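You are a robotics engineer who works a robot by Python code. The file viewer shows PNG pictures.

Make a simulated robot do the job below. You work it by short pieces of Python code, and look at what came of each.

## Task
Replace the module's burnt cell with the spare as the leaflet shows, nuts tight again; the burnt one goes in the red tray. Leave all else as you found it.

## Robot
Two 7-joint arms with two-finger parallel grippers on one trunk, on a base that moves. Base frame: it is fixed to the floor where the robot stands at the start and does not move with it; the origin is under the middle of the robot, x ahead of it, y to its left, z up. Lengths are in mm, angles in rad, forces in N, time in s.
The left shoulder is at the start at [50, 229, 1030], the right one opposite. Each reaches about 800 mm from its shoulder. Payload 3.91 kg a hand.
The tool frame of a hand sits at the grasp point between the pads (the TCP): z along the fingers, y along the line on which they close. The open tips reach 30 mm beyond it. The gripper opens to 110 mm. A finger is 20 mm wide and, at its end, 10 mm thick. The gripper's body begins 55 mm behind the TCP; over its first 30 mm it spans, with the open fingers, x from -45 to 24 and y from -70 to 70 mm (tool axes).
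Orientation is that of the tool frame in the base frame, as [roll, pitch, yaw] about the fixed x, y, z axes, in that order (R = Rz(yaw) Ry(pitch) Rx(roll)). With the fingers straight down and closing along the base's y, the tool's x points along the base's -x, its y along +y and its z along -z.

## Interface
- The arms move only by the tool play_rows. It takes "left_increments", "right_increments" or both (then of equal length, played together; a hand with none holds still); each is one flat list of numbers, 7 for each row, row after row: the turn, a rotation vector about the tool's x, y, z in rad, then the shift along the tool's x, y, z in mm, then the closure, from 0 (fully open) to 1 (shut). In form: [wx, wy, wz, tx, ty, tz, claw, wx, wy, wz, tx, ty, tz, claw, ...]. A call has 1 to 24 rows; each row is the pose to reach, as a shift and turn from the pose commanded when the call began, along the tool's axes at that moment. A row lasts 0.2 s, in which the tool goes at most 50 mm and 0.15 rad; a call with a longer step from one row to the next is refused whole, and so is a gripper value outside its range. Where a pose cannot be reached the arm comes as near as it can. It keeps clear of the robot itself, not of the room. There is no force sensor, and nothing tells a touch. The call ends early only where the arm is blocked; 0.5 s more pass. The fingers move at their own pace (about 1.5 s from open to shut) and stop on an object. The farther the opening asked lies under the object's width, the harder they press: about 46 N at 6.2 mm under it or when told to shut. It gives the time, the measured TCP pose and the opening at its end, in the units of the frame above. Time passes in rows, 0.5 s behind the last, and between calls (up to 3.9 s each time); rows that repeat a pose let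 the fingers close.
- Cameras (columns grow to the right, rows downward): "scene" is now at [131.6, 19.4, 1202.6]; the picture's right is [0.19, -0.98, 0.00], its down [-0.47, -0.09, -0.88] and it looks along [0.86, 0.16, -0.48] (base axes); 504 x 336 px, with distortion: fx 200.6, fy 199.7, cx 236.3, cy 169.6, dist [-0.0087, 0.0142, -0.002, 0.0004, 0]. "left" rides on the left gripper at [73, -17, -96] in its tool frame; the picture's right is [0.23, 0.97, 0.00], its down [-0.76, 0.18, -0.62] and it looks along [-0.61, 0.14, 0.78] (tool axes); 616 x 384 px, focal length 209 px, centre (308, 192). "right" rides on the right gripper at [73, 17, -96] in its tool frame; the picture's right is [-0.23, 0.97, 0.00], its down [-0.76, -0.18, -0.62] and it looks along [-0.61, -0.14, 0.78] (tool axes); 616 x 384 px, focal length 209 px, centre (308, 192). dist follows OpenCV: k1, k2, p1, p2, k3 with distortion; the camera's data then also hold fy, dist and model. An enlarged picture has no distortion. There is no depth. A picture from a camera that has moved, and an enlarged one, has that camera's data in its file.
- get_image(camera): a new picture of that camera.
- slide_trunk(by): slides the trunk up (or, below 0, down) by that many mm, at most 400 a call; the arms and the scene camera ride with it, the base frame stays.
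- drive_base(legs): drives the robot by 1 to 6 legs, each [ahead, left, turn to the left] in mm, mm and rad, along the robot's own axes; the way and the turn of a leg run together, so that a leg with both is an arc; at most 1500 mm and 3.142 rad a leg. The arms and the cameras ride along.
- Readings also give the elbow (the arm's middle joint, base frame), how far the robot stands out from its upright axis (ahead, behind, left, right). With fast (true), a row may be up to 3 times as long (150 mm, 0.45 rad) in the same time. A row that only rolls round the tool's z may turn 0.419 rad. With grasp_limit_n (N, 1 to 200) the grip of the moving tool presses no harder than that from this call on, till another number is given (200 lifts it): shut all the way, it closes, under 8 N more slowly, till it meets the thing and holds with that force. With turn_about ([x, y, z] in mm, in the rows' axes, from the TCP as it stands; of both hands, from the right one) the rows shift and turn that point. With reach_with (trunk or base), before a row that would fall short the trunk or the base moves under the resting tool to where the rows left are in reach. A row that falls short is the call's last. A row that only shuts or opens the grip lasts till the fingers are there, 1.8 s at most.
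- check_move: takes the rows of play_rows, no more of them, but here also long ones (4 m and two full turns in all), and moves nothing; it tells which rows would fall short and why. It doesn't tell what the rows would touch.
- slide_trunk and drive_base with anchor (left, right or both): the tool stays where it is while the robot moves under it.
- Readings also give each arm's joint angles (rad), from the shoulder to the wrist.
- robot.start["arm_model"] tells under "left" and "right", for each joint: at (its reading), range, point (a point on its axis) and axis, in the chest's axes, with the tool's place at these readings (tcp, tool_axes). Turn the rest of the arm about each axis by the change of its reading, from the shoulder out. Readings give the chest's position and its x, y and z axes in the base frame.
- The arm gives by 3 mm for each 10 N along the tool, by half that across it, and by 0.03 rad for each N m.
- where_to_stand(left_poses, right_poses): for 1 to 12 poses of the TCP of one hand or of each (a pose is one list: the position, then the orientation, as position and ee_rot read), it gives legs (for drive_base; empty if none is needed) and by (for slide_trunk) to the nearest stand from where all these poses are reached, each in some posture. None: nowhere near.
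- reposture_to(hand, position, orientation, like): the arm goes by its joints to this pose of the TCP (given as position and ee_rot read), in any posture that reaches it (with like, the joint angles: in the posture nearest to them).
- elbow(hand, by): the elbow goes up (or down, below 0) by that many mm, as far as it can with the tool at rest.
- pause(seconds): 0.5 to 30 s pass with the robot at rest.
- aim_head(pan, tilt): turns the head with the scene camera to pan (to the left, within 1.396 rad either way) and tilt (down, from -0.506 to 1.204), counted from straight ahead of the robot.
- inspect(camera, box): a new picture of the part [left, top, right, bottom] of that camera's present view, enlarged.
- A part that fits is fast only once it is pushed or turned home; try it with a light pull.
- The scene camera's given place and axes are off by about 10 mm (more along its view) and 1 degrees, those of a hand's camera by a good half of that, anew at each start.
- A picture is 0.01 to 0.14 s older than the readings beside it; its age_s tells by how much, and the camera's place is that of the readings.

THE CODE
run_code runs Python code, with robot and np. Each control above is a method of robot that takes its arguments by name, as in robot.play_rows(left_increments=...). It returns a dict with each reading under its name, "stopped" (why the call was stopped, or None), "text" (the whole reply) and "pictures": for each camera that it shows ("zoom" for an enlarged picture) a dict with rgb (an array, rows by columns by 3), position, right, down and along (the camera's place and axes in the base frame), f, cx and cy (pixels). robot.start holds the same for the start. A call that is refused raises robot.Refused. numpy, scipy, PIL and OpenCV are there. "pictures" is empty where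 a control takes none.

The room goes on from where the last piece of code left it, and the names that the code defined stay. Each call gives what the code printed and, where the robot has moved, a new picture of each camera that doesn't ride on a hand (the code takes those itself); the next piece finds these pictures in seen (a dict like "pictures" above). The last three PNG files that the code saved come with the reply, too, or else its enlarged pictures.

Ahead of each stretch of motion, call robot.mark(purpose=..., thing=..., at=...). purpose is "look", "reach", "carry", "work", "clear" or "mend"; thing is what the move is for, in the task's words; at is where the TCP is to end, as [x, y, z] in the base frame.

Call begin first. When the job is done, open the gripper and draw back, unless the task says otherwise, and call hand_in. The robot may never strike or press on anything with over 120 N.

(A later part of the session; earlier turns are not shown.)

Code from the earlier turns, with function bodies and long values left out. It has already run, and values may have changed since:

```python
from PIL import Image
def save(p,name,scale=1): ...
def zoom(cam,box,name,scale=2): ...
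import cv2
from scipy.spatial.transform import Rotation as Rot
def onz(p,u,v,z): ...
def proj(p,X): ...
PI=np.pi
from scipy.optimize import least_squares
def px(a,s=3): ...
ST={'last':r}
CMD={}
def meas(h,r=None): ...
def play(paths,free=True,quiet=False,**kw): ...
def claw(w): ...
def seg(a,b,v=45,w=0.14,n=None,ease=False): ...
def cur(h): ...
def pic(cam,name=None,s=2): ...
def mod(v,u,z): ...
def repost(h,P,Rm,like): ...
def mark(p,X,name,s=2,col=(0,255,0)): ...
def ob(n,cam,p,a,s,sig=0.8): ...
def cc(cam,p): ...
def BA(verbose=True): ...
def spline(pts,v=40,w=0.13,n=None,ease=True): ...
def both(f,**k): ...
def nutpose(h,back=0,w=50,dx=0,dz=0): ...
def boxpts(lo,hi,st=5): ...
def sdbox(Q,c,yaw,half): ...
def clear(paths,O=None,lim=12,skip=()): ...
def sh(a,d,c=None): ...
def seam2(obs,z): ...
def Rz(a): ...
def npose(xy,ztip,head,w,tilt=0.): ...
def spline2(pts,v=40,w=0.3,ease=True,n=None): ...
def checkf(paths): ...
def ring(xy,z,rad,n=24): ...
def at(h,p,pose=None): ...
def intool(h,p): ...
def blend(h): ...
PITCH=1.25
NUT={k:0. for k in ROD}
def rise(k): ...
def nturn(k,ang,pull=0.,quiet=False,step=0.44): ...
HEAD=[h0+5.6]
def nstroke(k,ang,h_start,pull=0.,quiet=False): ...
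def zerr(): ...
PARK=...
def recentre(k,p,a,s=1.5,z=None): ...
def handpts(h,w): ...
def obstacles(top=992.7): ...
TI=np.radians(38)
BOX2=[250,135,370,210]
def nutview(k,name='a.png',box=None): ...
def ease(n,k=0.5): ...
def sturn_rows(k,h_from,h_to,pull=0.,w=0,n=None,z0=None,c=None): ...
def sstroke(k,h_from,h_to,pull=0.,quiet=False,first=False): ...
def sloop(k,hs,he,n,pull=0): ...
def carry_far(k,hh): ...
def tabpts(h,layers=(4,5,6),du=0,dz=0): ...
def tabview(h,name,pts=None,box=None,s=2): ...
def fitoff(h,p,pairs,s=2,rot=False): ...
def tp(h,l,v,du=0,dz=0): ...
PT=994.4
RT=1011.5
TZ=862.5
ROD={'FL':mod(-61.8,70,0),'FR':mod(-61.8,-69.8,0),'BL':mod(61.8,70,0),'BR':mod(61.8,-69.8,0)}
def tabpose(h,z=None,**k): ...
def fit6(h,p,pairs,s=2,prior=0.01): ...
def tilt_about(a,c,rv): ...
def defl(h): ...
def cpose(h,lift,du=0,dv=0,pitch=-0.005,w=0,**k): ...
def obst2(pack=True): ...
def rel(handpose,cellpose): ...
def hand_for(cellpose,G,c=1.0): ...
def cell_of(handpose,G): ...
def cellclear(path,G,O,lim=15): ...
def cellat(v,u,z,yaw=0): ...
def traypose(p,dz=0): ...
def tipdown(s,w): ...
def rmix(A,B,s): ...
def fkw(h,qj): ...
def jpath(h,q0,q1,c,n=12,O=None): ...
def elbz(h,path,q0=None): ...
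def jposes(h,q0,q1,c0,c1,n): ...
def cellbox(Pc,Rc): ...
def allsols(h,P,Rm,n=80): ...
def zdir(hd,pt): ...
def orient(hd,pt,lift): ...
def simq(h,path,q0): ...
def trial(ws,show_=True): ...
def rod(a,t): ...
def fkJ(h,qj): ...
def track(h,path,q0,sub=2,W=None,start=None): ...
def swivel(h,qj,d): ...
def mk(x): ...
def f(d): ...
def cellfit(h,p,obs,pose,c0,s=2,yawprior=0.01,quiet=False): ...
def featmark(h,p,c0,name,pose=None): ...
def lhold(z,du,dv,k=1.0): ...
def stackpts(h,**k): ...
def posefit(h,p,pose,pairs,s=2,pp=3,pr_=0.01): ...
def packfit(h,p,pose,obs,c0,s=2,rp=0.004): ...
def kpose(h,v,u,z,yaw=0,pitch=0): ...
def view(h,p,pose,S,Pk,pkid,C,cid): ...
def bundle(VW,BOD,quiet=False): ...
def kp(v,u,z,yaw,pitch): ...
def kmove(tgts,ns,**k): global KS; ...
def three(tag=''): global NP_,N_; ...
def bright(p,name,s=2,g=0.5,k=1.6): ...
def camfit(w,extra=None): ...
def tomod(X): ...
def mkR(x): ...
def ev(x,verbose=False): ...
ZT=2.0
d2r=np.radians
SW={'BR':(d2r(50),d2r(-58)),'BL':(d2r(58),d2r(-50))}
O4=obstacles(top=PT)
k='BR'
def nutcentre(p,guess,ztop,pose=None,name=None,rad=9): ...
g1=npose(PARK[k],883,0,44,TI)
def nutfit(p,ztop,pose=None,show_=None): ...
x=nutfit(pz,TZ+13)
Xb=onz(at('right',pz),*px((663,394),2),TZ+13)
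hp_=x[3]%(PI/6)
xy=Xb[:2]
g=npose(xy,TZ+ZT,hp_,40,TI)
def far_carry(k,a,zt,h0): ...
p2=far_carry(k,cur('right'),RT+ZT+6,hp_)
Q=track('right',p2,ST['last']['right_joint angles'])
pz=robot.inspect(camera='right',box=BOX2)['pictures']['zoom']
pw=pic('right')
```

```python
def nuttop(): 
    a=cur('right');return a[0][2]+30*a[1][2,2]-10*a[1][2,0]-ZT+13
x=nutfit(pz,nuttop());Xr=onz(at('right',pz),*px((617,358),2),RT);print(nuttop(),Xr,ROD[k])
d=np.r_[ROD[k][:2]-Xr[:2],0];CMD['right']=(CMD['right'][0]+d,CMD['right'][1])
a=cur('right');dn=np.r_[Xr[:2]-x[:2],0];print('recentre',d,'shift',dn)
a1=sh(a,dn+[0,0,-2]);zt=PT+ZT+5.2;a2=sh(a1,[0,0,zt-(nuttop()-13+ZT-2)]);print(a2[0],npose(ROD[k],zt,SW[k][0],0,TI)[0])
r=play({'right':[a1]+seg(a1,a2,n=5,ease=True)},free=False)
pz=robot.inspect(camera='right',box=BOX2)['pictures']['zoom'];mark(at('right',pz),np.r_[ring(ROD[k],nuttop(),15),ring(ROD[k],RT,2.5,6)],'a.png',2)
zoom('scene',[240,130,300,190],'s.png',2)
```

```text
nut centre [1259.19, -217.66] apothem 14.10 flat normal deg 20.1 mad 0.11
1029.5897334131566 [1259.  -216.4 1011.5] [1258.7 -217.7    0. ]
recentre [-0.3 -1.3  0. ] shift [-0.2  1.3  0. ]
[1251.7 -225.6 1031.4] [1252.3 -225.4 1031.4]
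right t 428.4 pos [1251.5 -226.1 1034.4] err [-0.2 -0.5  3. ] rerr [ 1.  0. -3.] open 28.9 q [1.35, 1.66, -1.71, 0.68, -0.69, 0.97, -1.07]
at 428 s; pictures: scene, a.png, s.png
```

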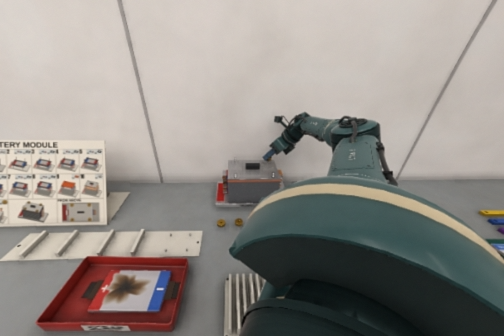

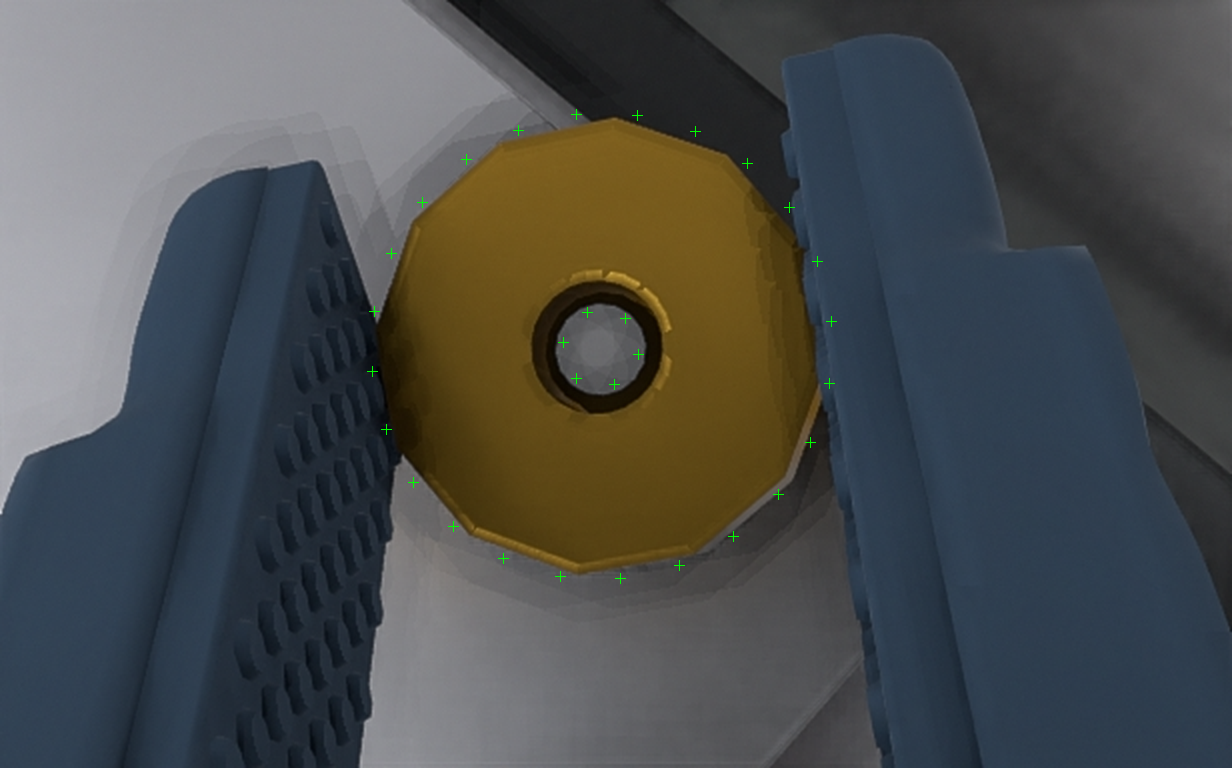

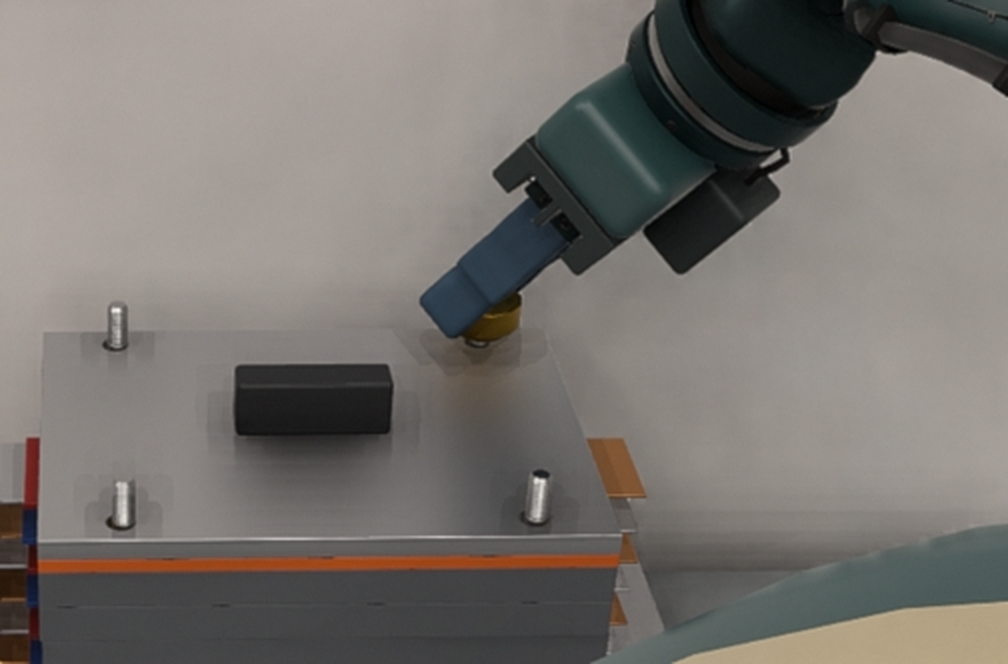

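```python
NUT[k]=5.2/PITCH*2*PI;HEAD[0]=SW[k][0]
SB=[250,150,290,178];SS=[]
def snap(): SS.append(robot.inspect(camera='scene',box=SB)['pictures']['zoom'])
def strip(name='s.png',n=6,crop=None):
    ims=[p['rgb'] if crop is None else p['rgb'][crop[1]:crop[3],crop[0]:crop[2]] for p in SS[-n:]]
    while len(ims)%3: ims.append(np.zeros_like(ims[0]))
    Image.fromarray(np.vstack([np.hstack(ims[i:i+3]) for i in range(0,len(ims),3)])).save(name)
snap()
robot.mark(purpose='work',thing='back right nut, screw on',at=[float(v) for v in npose(ROD[k],PT+ZT,SW[k][1],0,TI)[0]])
r=sstroke(k,*SW[k],first=True);snap()
for i in range(2):
    r=sstroke(k,*SW[k],pull=-1.0);snap()
strip();print(NUT[k]/2/PI)
pz=robot.inspect(camera='right',box=BOX2)['pictures']['zoom'];mark(at('right',pz),np.r_[ring(ROD[k],nuttop(),15),ring(ROD[k],RT,2.5,6)],'a.png',1.5)
```

```text
right t 430.6 pos [1252.4 -208.5 1033.6] err [-1.   0.7  2.6] rerr [-2.  3. -1.] open 28.9 q [1.04, 1.34, -1.02, 0.77, -2.34, 1.46, 1.53]
right t 435.6 pos [1253.7 -209.7 1032.2] err [ 0.3 -0.5  2.6] rerr [-0. -3.  2.] open 26.9 q [1.0, 1.34, -0.97, 0.78, -2.35, 1.46, 1.53]
right t 440.4 pos [1254.1 -209.  1032.1] err [0.7 0.2 2.8] rerr [-2.  2. -1.] open 28.6 q [1.01, 1.33, -0.98, 0.77, -2.36, 1.46, 1.52]
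3.2600000000000002
at 440 s; pictures: scene, s.png, a.png
```

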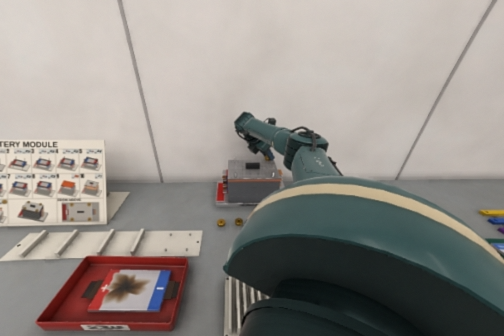

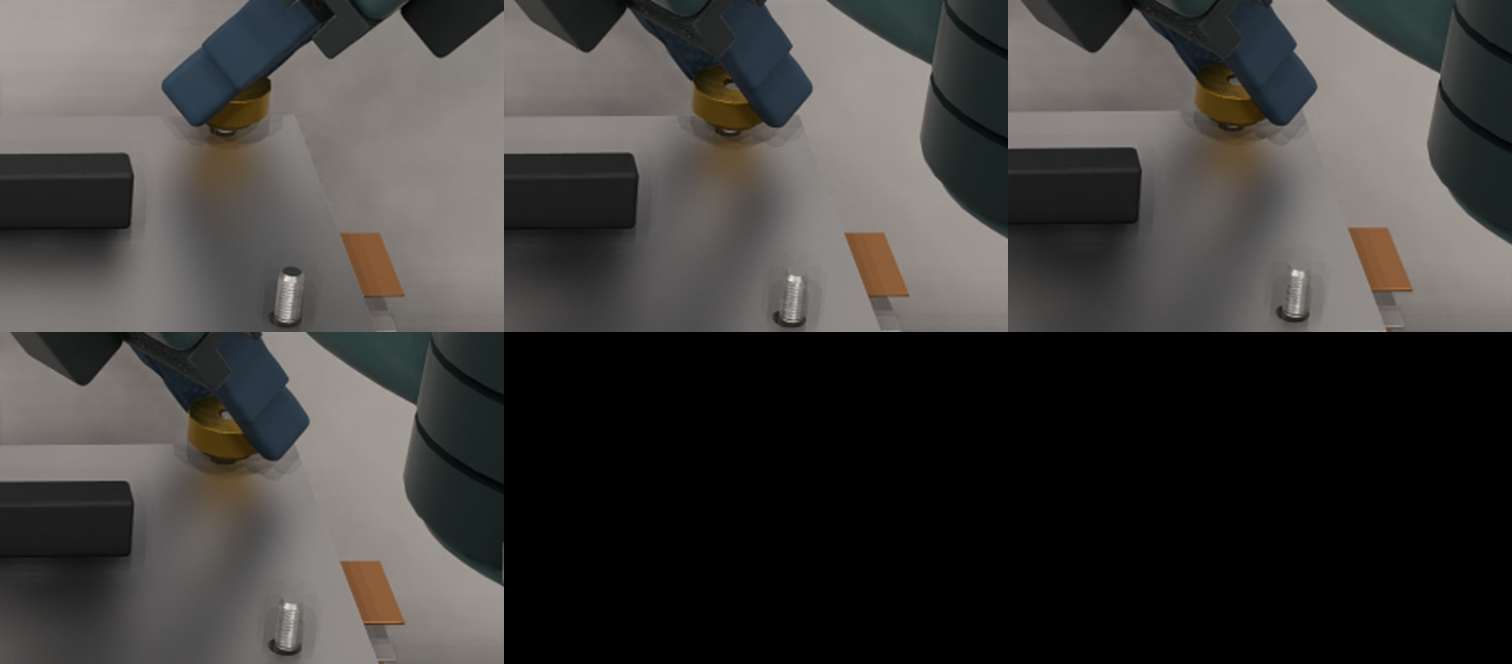

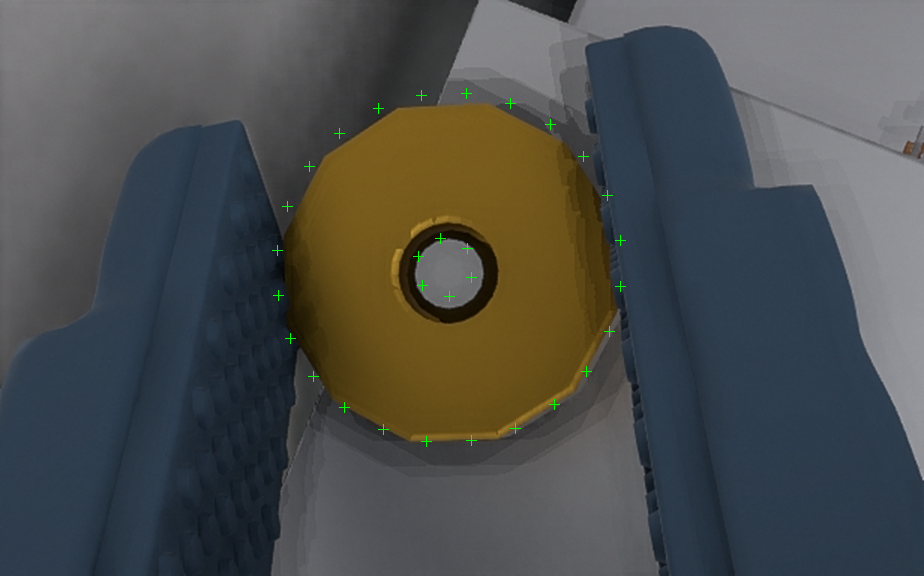

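```python
def reg(p0,p,box):
    g0=cv2.cvtColor(p0['rgb'],cv2.COLOR_RGB2GRAY).astype(np.float32);g=cv2.cvtColor(p['rgb'],cv2.COLOR_RGB2GRAY).astype(np.float32)
    x0,y0,x1,y1=box;m=14;T_=g0[y0:y1,x0:x1];S__=g[y0-m:y1+m,x0-m:x1+m];R_=cv2.matchTemplate(S__,T_,cv2.TM_CCOEFF_NORMED);_,_,_,(i,j)=cv2.minMaxLoc(R_)
    sub=lambda a,b,c:0.5*(a-c)/(a-2*b+c)
    i=min(max(i,1),2*m-1);j=min(max(j,1),2*m-1)
    return np.array([i-m+sub(*R_[j,i-1:i+2]),j-m+sub(*R_[j-1:j+2,i])])
def sink(i0,nutbox,refbox):
    for p in SS[i0:]:
        a_=reg(SS[i0],p,nutbox);b_=reg(SS[i0],p,refbox);print('%.2f'%((a_-b_)[1]/3.05),end=' ')
    print('mm')
sink(1,(184,84,222,124),(90,140,150,240))
def big(i,box,s=4,name='a.png'):
    ims=[cv2.resize(SS[j]['rgb'][box[1]:box[3],box[0]:box[2]],None,fx=s,fy=s,interpolation=cv2.INTER_CUBIC) for j in i];Image.fromarray(np.hstack(ims)).save(name)
big([1,2,3],(170,50,300,160))
```

```text
-0.00 0.37 0.58 mm
at 440 s; pictures: a.png
```

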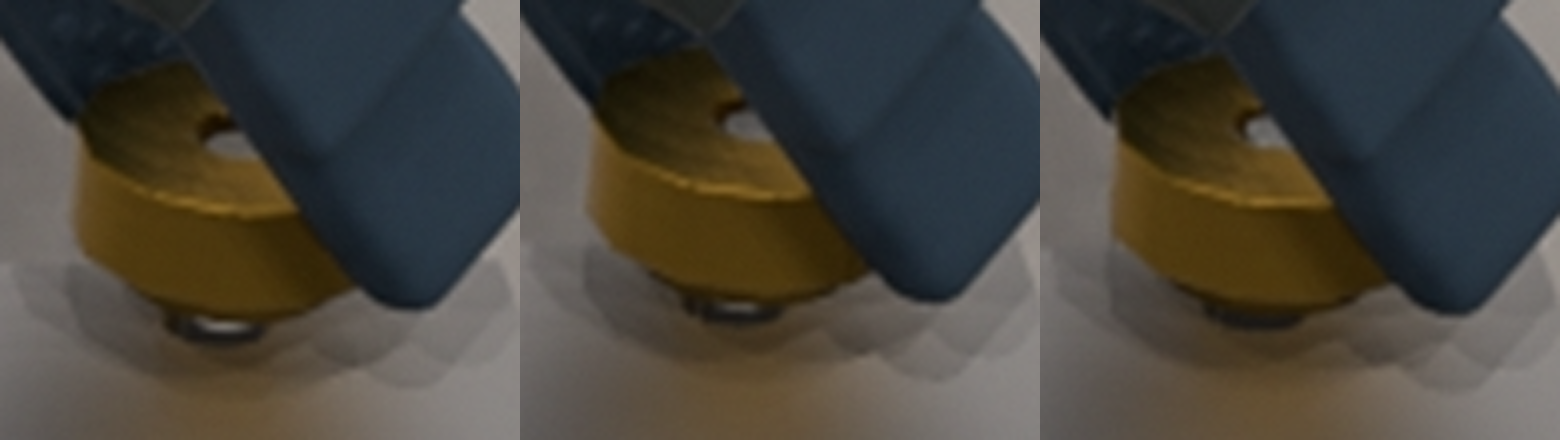

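```python
def rz(): return Rot.from_matrix(meas('right')[1]@CMD['right'][1].T).as_rotvec()[2]*1000
def farloop(k,n,lim=14):
    for i in range(n):
        NUT[k]=max(NUT[k],SW[k][0]-SW[k][1])
        r=sstroke(k,*SW[k]);snap();e=meas('right')[0]-CMD['right'][0]
        if abs(rz())>lim or np.linalg.norm(e[:2])>4 or not 25<r['right_opening']<31: print('stop',rz());break
    print('turns left',NUT[k]/2/PI)
def sink(i0,nutbox,refbox,sc=2.3):
    tot=0
    for p0,p in zip(SS[i0:],SS[i0+1:]):
        o=reg(SS[i0],p0,refbox).round().astype(int);ob=lambda b,dy=0:(b[0]+o[0],b[1]+o[1]+dy,b[2]+o[0],b[3]+o[1]+dy)
        d=(reg(p0,p,ob(nutbox,int(tot*sc)))-reg(p0,p,ob(refbox)))[1]/sc;tot+=d;print('%.2f'%d,end=' ')
    print('total %.2f mm'%tot)
farloop(k,10)
sink(1,(184,84,222,124),(90,140,150,240));n_=len(SS);big([n_-3,n_-2,n_-1],(170,50,300,160))
```

```text
right t 445.3 pos [1255.3 -210.4 1029.9] err [ 1.9 -1.2  0. ] rerr [-3. -2. -2.] open 26.7 q [0.92, 1.32, -0.84, 0.78, -2.41, 1.48, 1.52]
right t 450.3 pos [1253.9 -209.6 1028.5] err [ 0.5 -0.4 -1. ] rerr [-1.  4. -1.] open 28.8 q [0.91, 1.31, -0.81, 0.77, -2.42, 1.48, 1.5]
right t 455.3 pos [1254.1 -209.9 1028.8] err [ 0.7 -0.7 -0.3] rerr [ 1.  1. -4.] open 27.0 q [0.84, 1.3, -0.68, 0.77, -2.49, 1.5, 1.48]
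right t 460.2 pos [1253.8 -209.5 1028.5] err [ 0.4 -0.3 -0.3] rerr [-2.  2.  1.] open 28.4 q [0.82, 1.3, -0.66, 0.78, -2.49, 1.5, 1.48]
right t 465.1 pos [1253.8 -209.7 1028. ] err [ 0.4 -0.5 -0.4] rerr [1. 3. 3.] open 27.9 q [0.82, 1.29, -0.65, 0.78, -2.49, 1.5, 1.48]
right t 470.7 pos [1253.6 -209.3 1028.7] err [ 0.2 -0.1  0.7] rerr [-0.  1. -1.] open 26.7 q [0.8, 1.28, -0.6, 0.77, -2.52, 1.51, 1.48]
right t 475.7 pos [1254.  -208.4 1029.7] err [0.6 0.8 2.1] rerr [-0.  1. -1.] open 28.9 q [0.78, 1.28, -0.57, 0.77, -2.54, 1.51, 1.47]
right t 480.7 pos [1253.9 -209.4 1028.2] err [ 0.5 -0.2  0.9] rerr [-5. -1. -4.] open 27.0 q [0.78, 1.27, -0.56, 0.77, -2.55, 1.51, 1.47]
right t 485.7 pos [1254.1 -207.8 1027.7] err [0.7 1.4 0.8] rerr [-3.  3. -4.] open 28.6 q [0.76, 1.26, -0.5, 0.77, -2.58, 1.52, 1.45]
right t 490.7 pos [1254.  -209.2 1026.6] err [ 0.6 -0.   0.1] rerr [-0.  3. -2.] open 26.8 q [0.74, 1.25, -0.46, 0.76, -2.61, 1.52, 1.44]
turns left 0.26000000000000023
0.49 0.29 0.52 0.47 0.62 0.35 0.38 0.43 0.28 0.55 0.24 0.51 total 5.14 mm
at 491 s; pictures: scene, a.png
```

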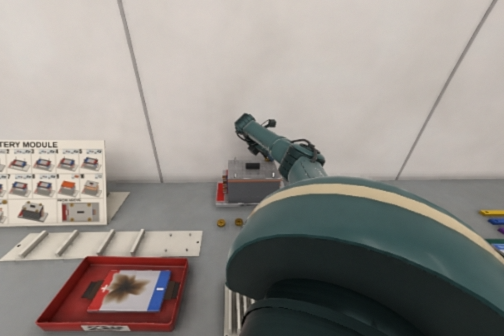

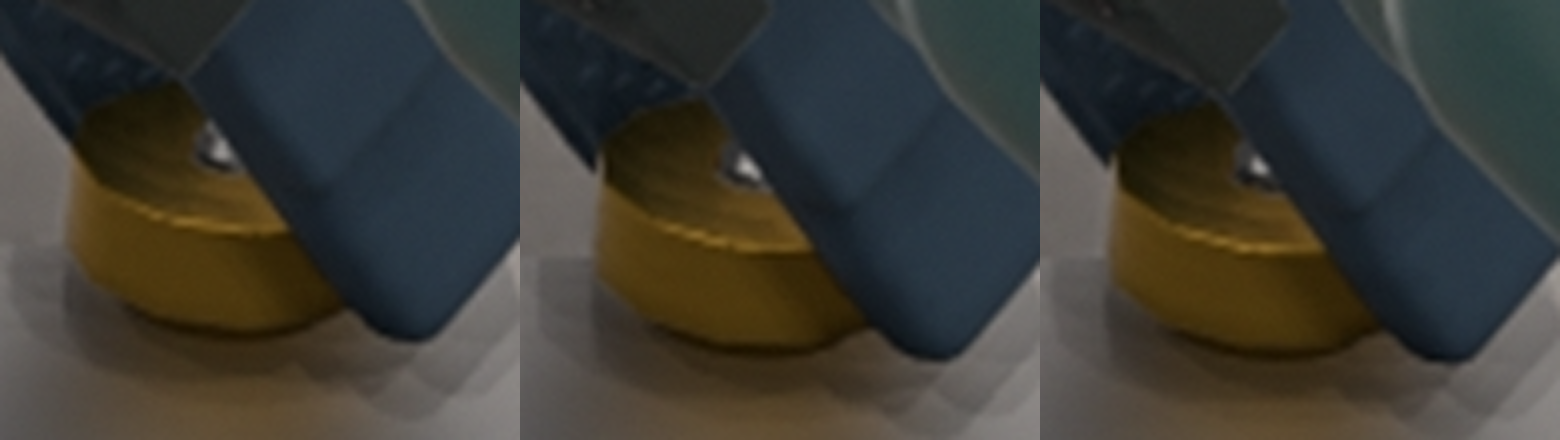

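```python
print(ST['last']['right_elbow'])
def nshot(name='a.png'):
    p=robot.inspect(camera='right',box=BOX2)['pictures']['zoom'];save(p,name,1.5);return p
x0_=nutfit(nshot('b.png'),nuttop())
farloop(k,1);x1_=nutfit(nshot(),nuttop())
sink(len(SS)-2,(184,98,222,138),(90,140,150,240))
```

```text
[912.1, -215.7, 1174.4]
nut centre [1258.29, -216.97] apothem 14.32 flat normal deg 26.7 mad 0.14
right t 495.9 pos [1253.9 -208.6 1026.3] err [0.5 0.6 0.1] rerr [-1.  6. 13.] open 26.8 q [0.75, 1.27, -0.52, 0.78, -2.56, 1.51, 1.45]
turns left 0.0
nut centre [1258.92, -217.93] apothem 14.32 flat normal deg 25.4 mad 0.14
0.29 total 0.29 mm
at 496 s; pictures: scene, b.png, a.png
```

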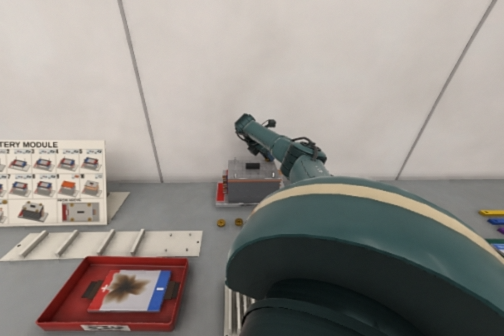

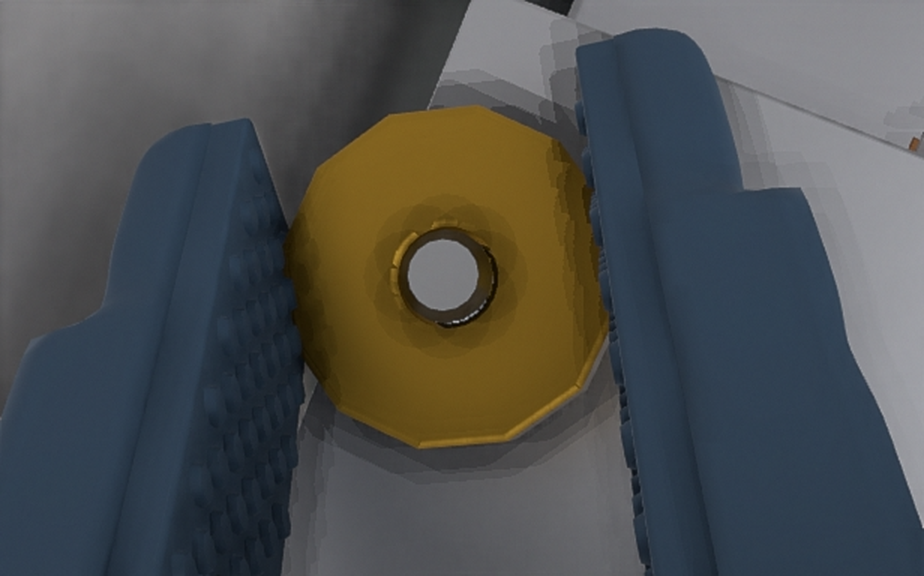

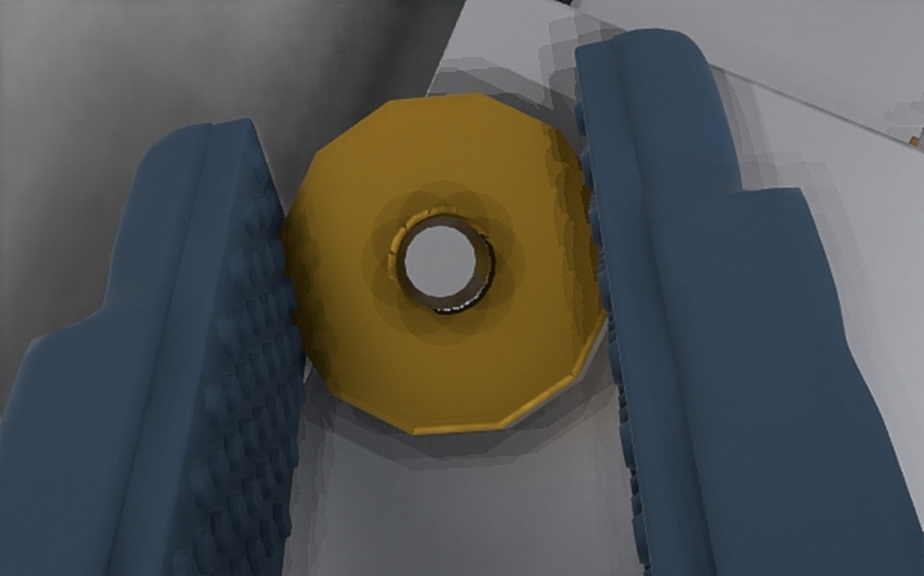

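```python
def tighten_far(k,back=50):
    z=PT+ZT;h1=HEAD[0];h0=h1+d2r(back)
    rows=[npose(ROD[k],z,h1,40,TI)]+[npose(ROD[k],z,h1+(h0-h1)*s_,40,TI) for s_ in ease(3)]+[npose(ROD[k],z,h0,36,TI),npose(ROD[k],z,h0,0,TI)]+[npose(ROD[k],z,h0+(h1-h0)*s_,0,TI) for s_ in ease(6)]
    return play({'right':rows},free=False,fast=True)
r=tighten_far(k);x2_=nutfit(nshot(),nuttop());snap()
sink(len(SS)-2,(184,98,222,138),(90,140,150,240))
```

```text
right t 499.2 pos [1254.5 -208.8 1026.8] err [1.1 0.4 0.6] rerr [ 4.  6. 15.] open 26.9 q [0.75, 1.27, -0.52, 0.78, -2.56, 1.5, 1.44]
nut centre [1258.69, -217.5] apothem 14.37 flat normal deg 11.0 mad 0.14
0.12 total 0.12 mm
at 499 s; pictures: scene, a.png
```

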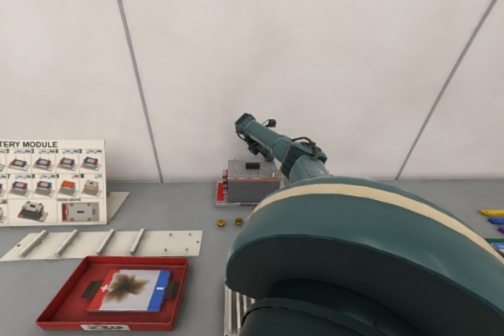

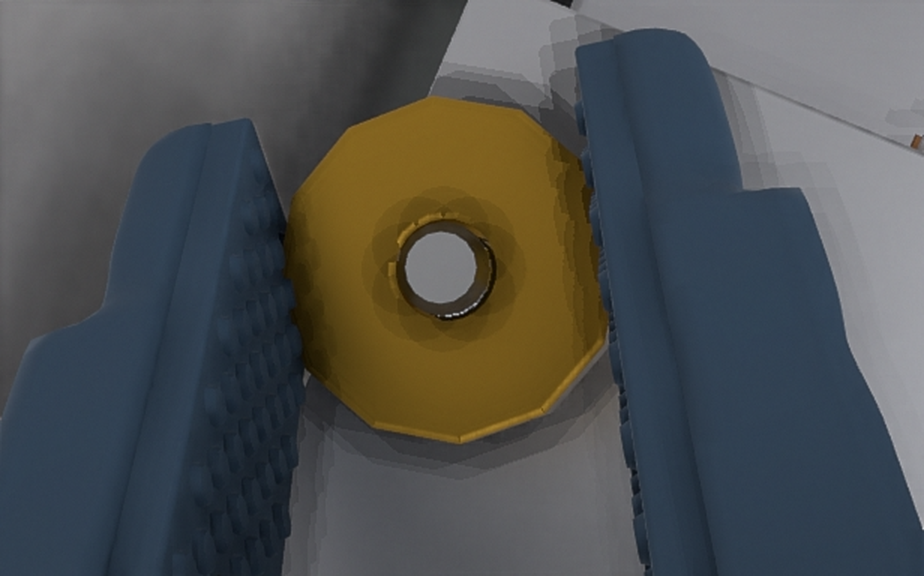

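```python
r=tighten_far(k,47);x3_=nutfit(nshot(),nuttop());snap()
sink(len(SS)-2,(184,98,222,138),(90,140,150,240))
```

```text
right t 502.4 pos [1254.1 -210.2 1026.9] err [ 0.7 -1.   0.7] rerr [-0.  5. 13.] open 26.9 q [0.77, 1.28, -0.55, 0.78, -2.55, 1.51, 1.45]
nut centre [1258.2, -216.89] apothem 14.28 flat normal deg 9.4 mad 0.13
0.26 total 0.26 mm
at 502 s; pictures: scene, a.png
```

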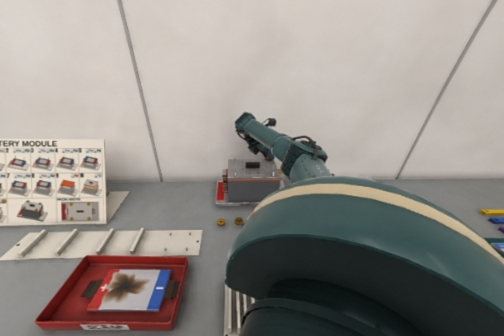

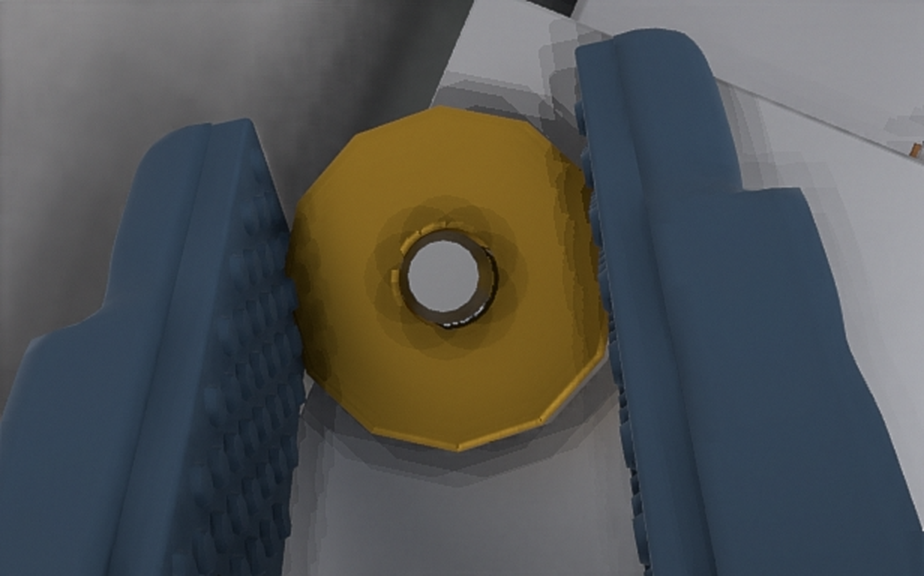

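```python
z=PT+ZT;h1=HEAD[0];h0=h1+d2r(45);h2=h1+d2r(24)
rows=[npose(ROD[k],z,h1,40,TI)]+[npose(ROD[k],z,h1+(h0-h1)*s_,40,TI) for s_ in ease(3)]+[npose(ROD[k],z,h0,36,TI),npose(ROD[k],z,h0,0,TI)]+[npose(ROD[k],z,h0+(h2-h0)*s_,0,TI) for s_ in ease(4)]
r=play({'right':rows},free=False,fast=True);HEAD[0]=h2
x4_=nutfit(nshot(),nuttop(),pose=(CMD['right'][0],meas('right')[1]))
```

```text
right t 505.2 pos [1250.5 -212.1 1026.3] err [ 0.1 -0.   0.1] rerr [ 1. -5.  9.] open 28.6 q [0.22, 1.61, -0.51, 1.11, -2.08, 1.12, 1.38]
nut centre [1258.47, -217.25] apothem 14.38 flat normal deg 10.5 mad 0.10
at 505 s; pictures: scene, a.png
```

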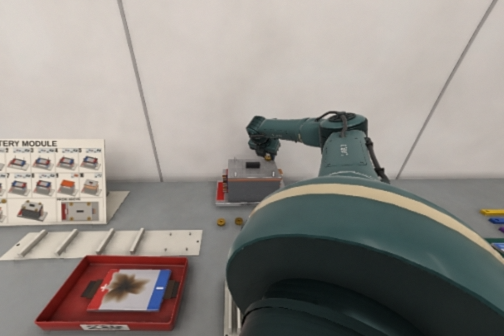

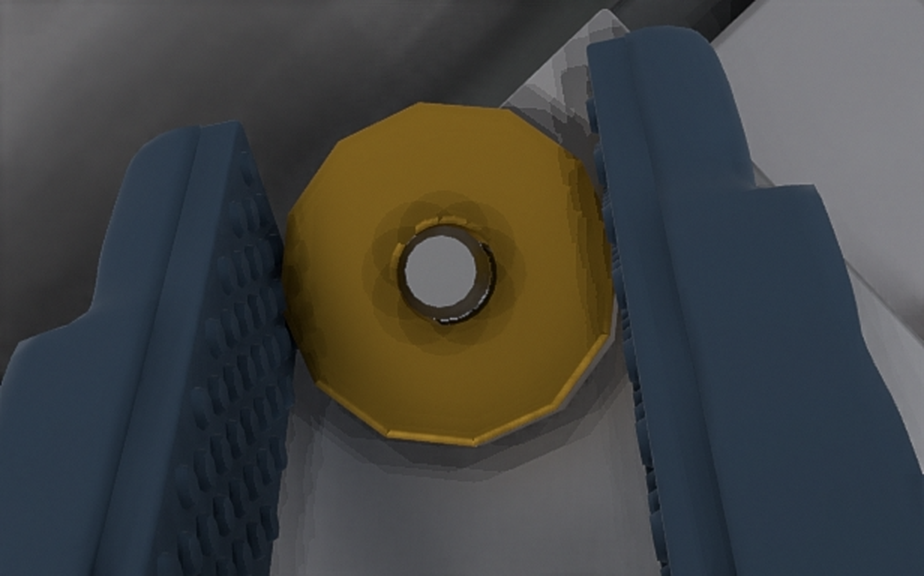

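```python
O4['nutBR']=(np.r_[ROD['BR'][:2],PT+6.5],0,np.array([13,13,6.5]))
a=cur('right');k='BL';o_=sh(a,[0,0,0],claw(42))
g1=npose(PARK[k],883,0,44,TI)
p1=[o_]+spline2([o_,npose(ROD['BR']+[-4,0,0],1022,HEAD[0],42,TI),npose(ROD['BR']+[-70,35,0],1042,HEAD[0]*0.7,44,TI),npose([1095,-75],1030,HEAD[0]*0.25,44,TI),npose(PARK[k]+[8,-8,0],960,0,44,TI),g1],v=32,w=0.15)
Q=track('right',p1,ST['last']['right_joint angles']);print(len(p1),Q[:,7].round(),Q[:,8].max(),Q[-1].round(2).tolist());res=clear({'right':p1},O4,lim=25)
p2=far_carry(k,sh(g1,[0,0,-18],1.0),RT+ZT+6,0)
p3=[npose(ROD[k],PT+ZT,h_,40,TI) for h_ in np.r_[np.linspace(*SW[k],8),np.linspace(*SW[k][::-1],8)]]
Q=track('right',p2+p3*15,Q[-1,:7],start=g1);print(Q[:,7].min(),Q[:,8].max(),Q[:,:7].min(0).round(2).tolist(),Q[:,:7].max(0).round(2).tolist())
```

```text
16 [1243. 1255. 1275. 1308. 1337. 1351. 1355. 1353. 1347. 1338. 1317. 1291. 1267. 1242. 1221. 1207.] 6.598632802680085e-05 [0.09, 1.51, -0.67, 2.03, -2.62, 1.22, 1.91, 1207.03, 0.0]
clearance {('right', 'fingers', 'stack'): (2.0, 0), ('right', 'fingers', 'rodBR'): (14.8, 1), ('right', 'fingers', 'nutBR'): (3.0, 0), ('right', 'fingers', 'table'): (20.5, 15)}
1140.0250653503256 0.011572171545534356 [-0.02, 0.98, -0.94, 0.68, -2.86, 0.4, -0.86] [1.1, 2.06, -0.07, 2.12, -1.02, 1.57, 1.91]
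at 505 s; pictures: none, as the robot has not moved
```

```python
Q1=track('right',p1,ST['last']['right_joint angles']);print(fkw('right',Q1[-1,:7])[2][[1,3,5]])
Q=track('right',p2+p3*16,Q1[-1,:7],start=g1,sub=4);bad=np.where(Q[:,8]>0.002)[0];print(len(p2),bad,Q[bad,8].round(3))
for i in(len(p2)-1,len(p2)+7,len(Q)-9,len(Q)-1): print(Q[i].round(2).tolist(),fkw('right',Q[i,:7])[2][3])
```

```text
Traceback (most recent call last):
  File "code170", line 2, in <module>
    Q1=track('right',p1,ST['last']['right_joint angles']);print(fkw('right',Q1[-1,:7])[2][[1,3,5]])
                                                                ~~~~~~~~~~~~~~~~~~~~~~~~~^^^^^^^^^
TypeError: list indices must be integers or slices, not list
at 505 s; pictures: none, as the robot has not moved
```

```python
print(np.array(fkw('right',Q1[-1,:7])[2])[[1,3,5]])
Q=track('right',p2+p3*16,Q1[-1,:7],start=g1,sub=4);bad=np.where(Q[:,8]>0.002)[0];print(len(p2),bad,Q[bad,8].round(3))
for i in(len(p2)-1,len(p2)+7,len(Q)-9,len(Q)-1): print(Q[i].round(2).tolist(),fkw('right',Q[i,:7])[2][3])
```

```text
[[ 618.3 -146.8 1235.6]
 [ 895.7 -283.5 1207. ]
 [ 903.   -19.9 1062.5]]
14 [] []
[0.76, 1.48, -0.78, 0.79, -1.14, 1.02, -0.82, 1215.8, 0.0] [ 904.7 -265.3 1215.8]
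[1.11, 1.03, -0.81, 0.68, -2.66, 1.54, 1.47, 1172.2, 0.0] [ 922.1 -135.3 1172.2]
[1.03, 0.98, -0.54, 0.68, -2.86, 1.57, 1.4, 1157.13, 0.0] [ 918.1 -127.4 1157.1]
[0.44, 1.4, -0.34, 0.77, -1.27, 1.04, -0.83, 1191.19, 0.0] [ 903.5 -261.3 1191.2]
at 505 s; pictures: none, as the robot has not moved
```

```python
robot.mark(purpose='clear',thing='back right nut',at=[float(v) for v in p1[3][0]])
r=play({'right':p1[:1]},free=False,quiet=True)
robot.mark(purpose='reach',thing='back left nut',at=[float(v) for v in npose(PARK[k],TZ+ZT,0,0,TI)[0]])
r=play({'right':p1[1:]},fast=True,free=False)
pz=robot.inspect(camera='right',box=BOX2)['pictures']['zoom'];x=nutfit(pz,TZ+13)
mark(at('right',pz),np.r_[ring(x[:2],TZ+13,15),ring(x[:2],TZ+13,4.3,8)],'b.png',1.5)
def grip_far(k,xy,hp_=0.):
    g=npose(xy,TZ+ZT,hp_,40,TI)
    r=play({'right':spline([cur('right'),npose(xy,875,hp_*0.9,42,TI),g],v=12,w=0.1)+[sh(g,[0,0,0],1.0)]},free=False);return r
assert np.linalg.norm(x[:2]-PARK[k][:2])<5 and abs(x[2]-14.3)<0.3
r=grip_far(k,x[:2]);pz=nshot();x=nutfit(pz,TZ+13)
```

```text
right t 509.5 pos [1021.   -20.5  914.2] err [ 1.  -0.5  1.4] rerr [ 5. -2. -6.] open 43.4 q [0.17, 1.51, -0.75, 2.01, -2.62, 1.21, 1.92]
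nut centre [1027.95, -19.47] apothem 14.19 flat normal deg 8.7 mad 0.03
right t 511.0 pos [1017.5  -20.2  894.9] err [-0.4 -0.7  0.6] rerr [ 4. -2. -5.] open 26.7 q [0.15, 1.46, -0.76, 1.98, -2.67, 1.21, 1.93]
nut centre [1029.23, -19.79] apothem 14.05 flat normal deg 7.5 mad 0.14
at 511 s; pictures: scene, b.png, a.png
```

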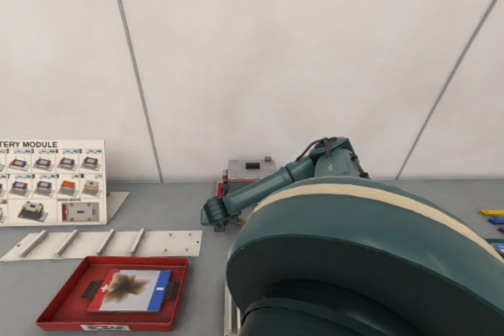

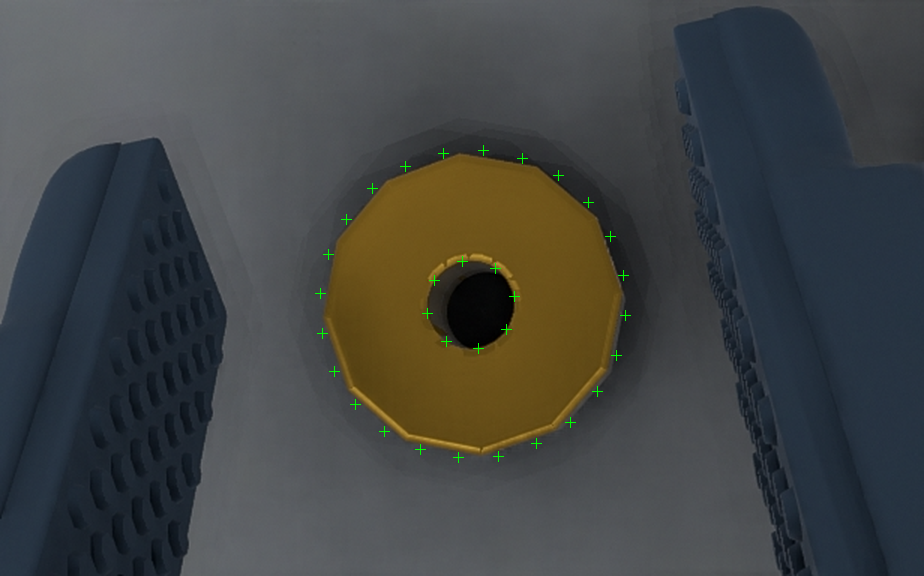

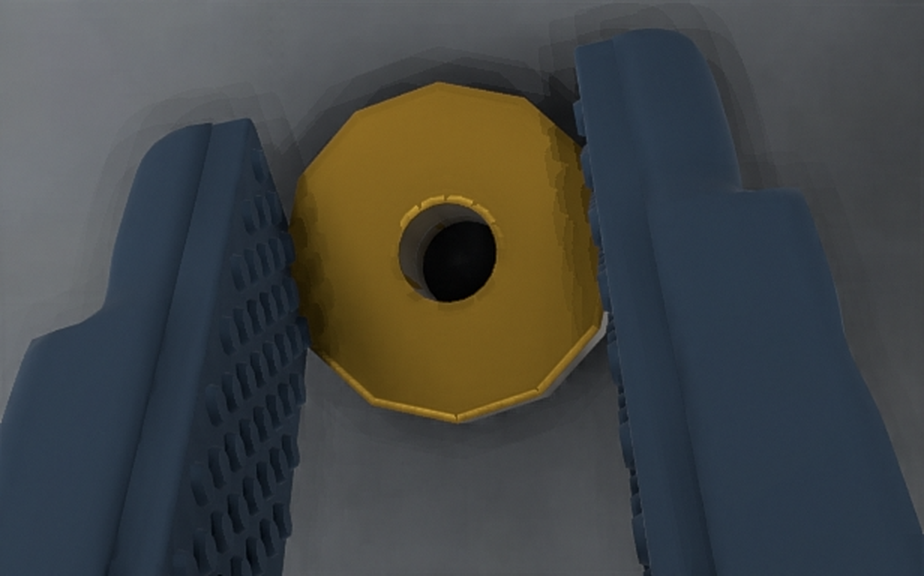

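```python
p2=far_carry(k,cur('right'),RT+ZT+6,0)
Q=track('right',p2,ST['last']['right_joint angles'],sub=4);print(len(p2),Q[:,7].round(),Q[:,8].max(),Q[-1].round(2).tolist());res=clear({'right':p2},O4,lim=25)
assert Q[:,8].max()<0.005 and Q[:,7].min()>1050
robot.mark(purpose='carry',thing='back left nut',at=[float(v) for v in npose(ROD[k],PT+ZT+5,SW[k][0],0,TI)[0]])
r=play({'right':p2},fast=True,free=False)
pz=robot.inspect(camera='right',box=BOX2)['pictures']['zoom'];mark(at('right',pz),np.r_[ring(ROD[k],RT+6+13,15),ring(ROD[k],RT,2.5,6)],'a.png',2)
x=nutfit(pz,nuttop())
```

```text
14 [1204. 1219. 1239. 1260. 1279. 1317. 1347. 1358. 1356. 1324. 1291. 1263. 1236. 1216.] 3.880251308627684e-05 [0.79, 1.46, -0.79, 0.77, -1.15, 1.03, -0.83, 1216.26, 0.0]
clearance {('right', 'fingers', 'table'): (16.0, 0), ('right', 'fingers', 'rodBL'): (8.0, 13), ('right', 'body', 'wall'): (10.4, 13), ('right', 'cam', 'wall'): (20.5, 13)}
right t 514.3 pos [1257.   -86.1 1050.5] err [0.9 0.3 1.2] rerr [ 7. -4.  1.] open 26.7 q [0.76, 1.47, -0.77, 0.77, -1.14, 1.02, -0.84]
nut centre [1262.35, -77.22] apothem 13.94 flat normal deg 5.2 mad 0.15
at 514 s; pictures: scene, a.png
```

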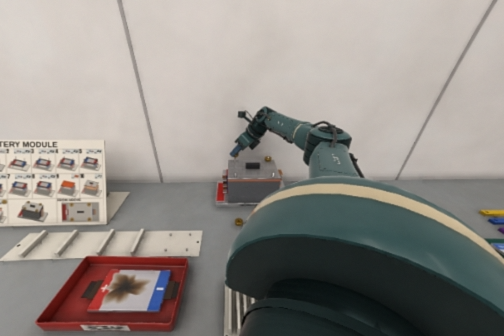

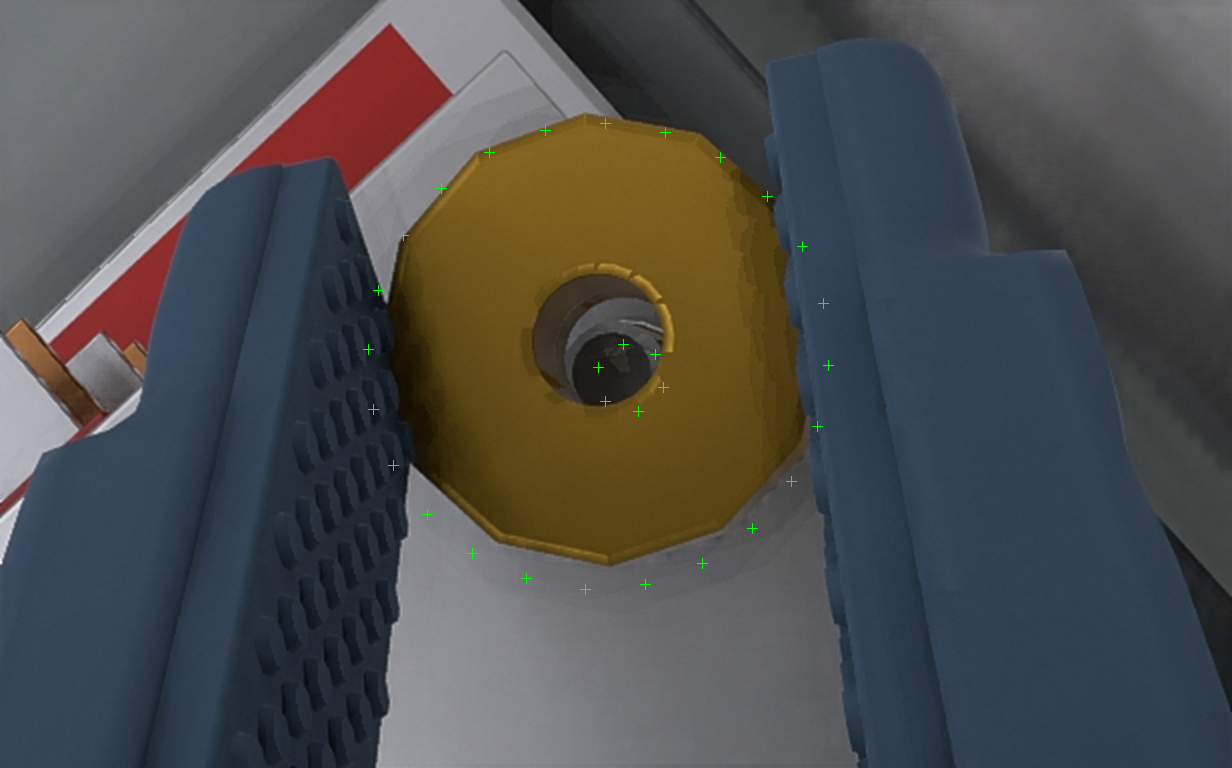

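```python
def drop_on(k,pz,rodpx,low=0.,pre=1.5,s=2):
    x=nutfit(pz,nuttop()-low);Xr=onz(at('right',pz),*px(rodpx,s),RT-0.5)
    d=np.r_[ROD[k][:2]-Xr[:2],0];CMD['right']=(CMD['right'][0]+d,CMD['right'][1])
    a=cur('right');dn=np.r_[Xr[:2]-x[:2],0];print('recentre',d,'shift',dn);assert np.linalg.norm(dn)<4
    a1=sh(a,dn+[0,0,-1]);a2=sh(a1,[0,0,PT+5.2-pre-(nuttop()-low-13-1)])
    return play({'right':[a1]+seg(a1,a2,n=5,ease=True)},free=False)
r=drop_on(k,pz,(611,373),low=3)
pz=robot.inspect(camera='right',box=BOX2)['pictures']['zoom'];mark(at('right',pz),np.r_[ring(ROD[k],nuttop()-3,15),ring(ROD[k],RT,2.5,6)],'a.png',1.5)
SB=[220,150,260,178];SS=[];snap();save(SS[0],'s.png',2)
print(cur('right')[0]-npose(ROD[k],PT+ZT+5.2,SW[k][0],0,TI)[0])
```

```text
nut centre [1262.23, -76.75] apothem 14.25 flat normal deg 5.3 mad 0.15
recentre [ 0.8 -1.3  0. ] shift [-1.6  0.1  0. ]
right t 515.8 pos [1254.9  -87.1 1035.5] err [-0.4  0.5  2.6] rerr [ 6. -5. -3.] open 26.7 q [0.72, 1.47, -0.78, 0.77, -1.09, 0.98, -0.86]
[-0.8 -1.2  1.5]
at 516 s; pictures: scene, a.png, s.png
```

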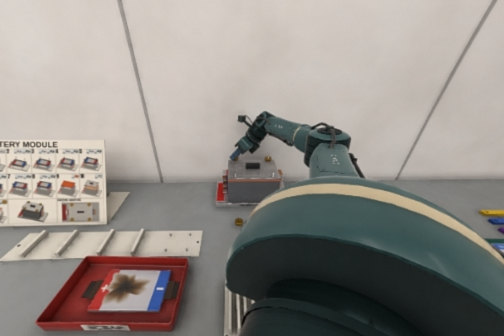

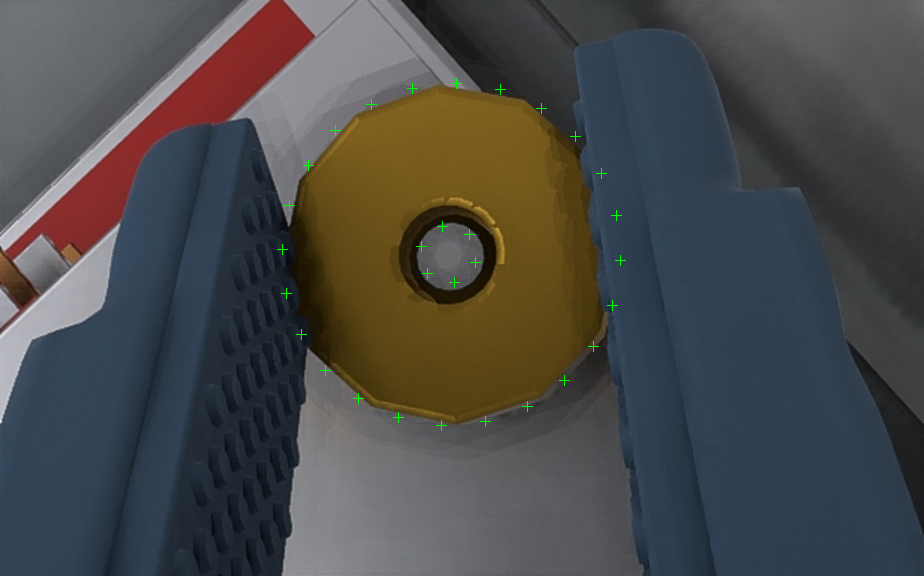

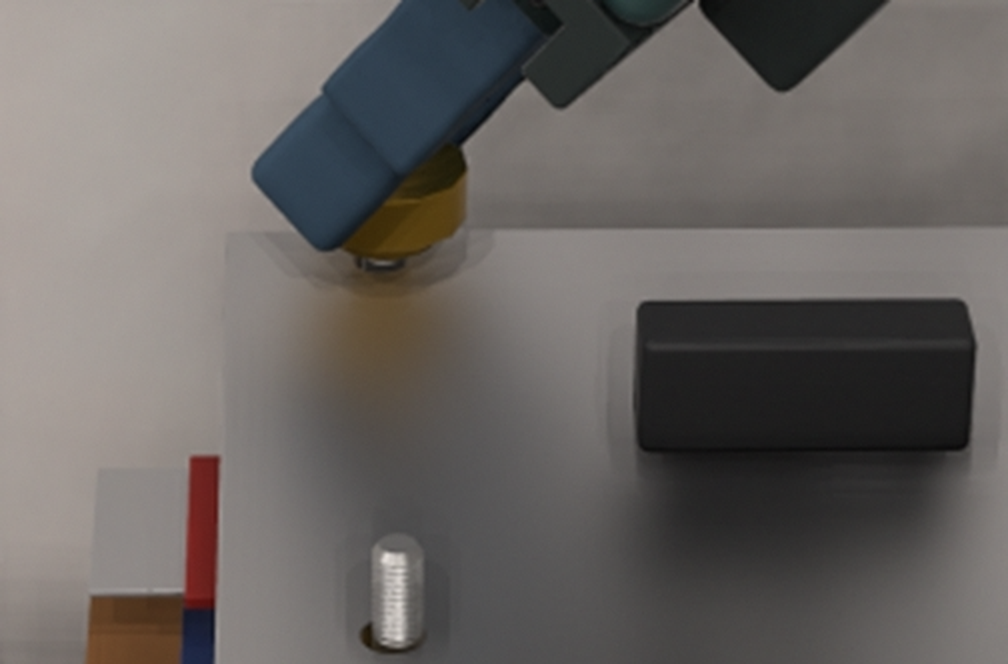

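```python
def first_turn(k,ang,step=0.26,lin=False):
    a=cur('right');n=int(np.ceil(abs(ang)/step));c=np.r_[ROD[k][:2],0]
    ss=np.arange(1,n+1)/n if lin else ease(n)
    r=play({'right':[sh(tilt_about(a,c,[0,0,ang*s_]),[0,0,ang*s_/2/PI*PITCH]) for s_ in ss]},free=False,fast=True);NUT[k]+=ang;HEAD[0]+=ang;return r
NUT[k]=5.2/PITCH*2*PI;HEAD[0]=SW[k][0]
robot.mark(purpose='work',thing='back left nut, screw on',at=[float(v) for v in npose(ROD[k],PT+ZT,SW[k][1],0,TI)[0]])
r=first_turn(k,SW[k][1]-SW[k][0]);snap()
for i in range(3):
    r=sstroke(k,*SW[k],pull=-0.8);snap()
big([1,2,3,4],(130,50,260,160),s=3);nutfit(nshot('b.png'),nuttop())
sink(1,(148,84,186,124),(310,140,360,235))
```

```text
right t 517.8 pos [1253.9  -68.  1033.5] err [-0.2  1.1  1. ] rerr [-2. -3.  2.] open 26.7 q [1.17, 1.04, -0.92, 0.66, -2.6, 1.54, 1.48]
right t 522.4 pos [1254.3  -70.5 1030.8] err [-0.7 -0.3  1. ] rerr [-2. -1.  2.] open 28.5 q [1.18, 1.04, -0.94, 0.66, -2.58, 1.52, 1.48]
right t 527.2 pos [1254.   -70.2 1030.8] err [-1.   0.   1.3] rerr [ 2. -0.  2.] open 27.3 q [1.17, 1.04, -0.92, 0.65, -2.59, 1.53, 1.48]
right t 532.1 pos [1254.2  -70.5 1030.3] err [-0.8 -0.3  1.2] rerr [-4. -4.  0.] open 28.6 q [1.16, 1.03, -0.9, 0.65, -2.6, 1.52, 1.48]
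nut centre [1261.34, -77.85] apothem 14.32 flat normal deg 17.2 mad 0.10
-1.30 0.61 -1.40 total -2.09 mm
at 532 s; pictures: scene, a.png, b.png
```

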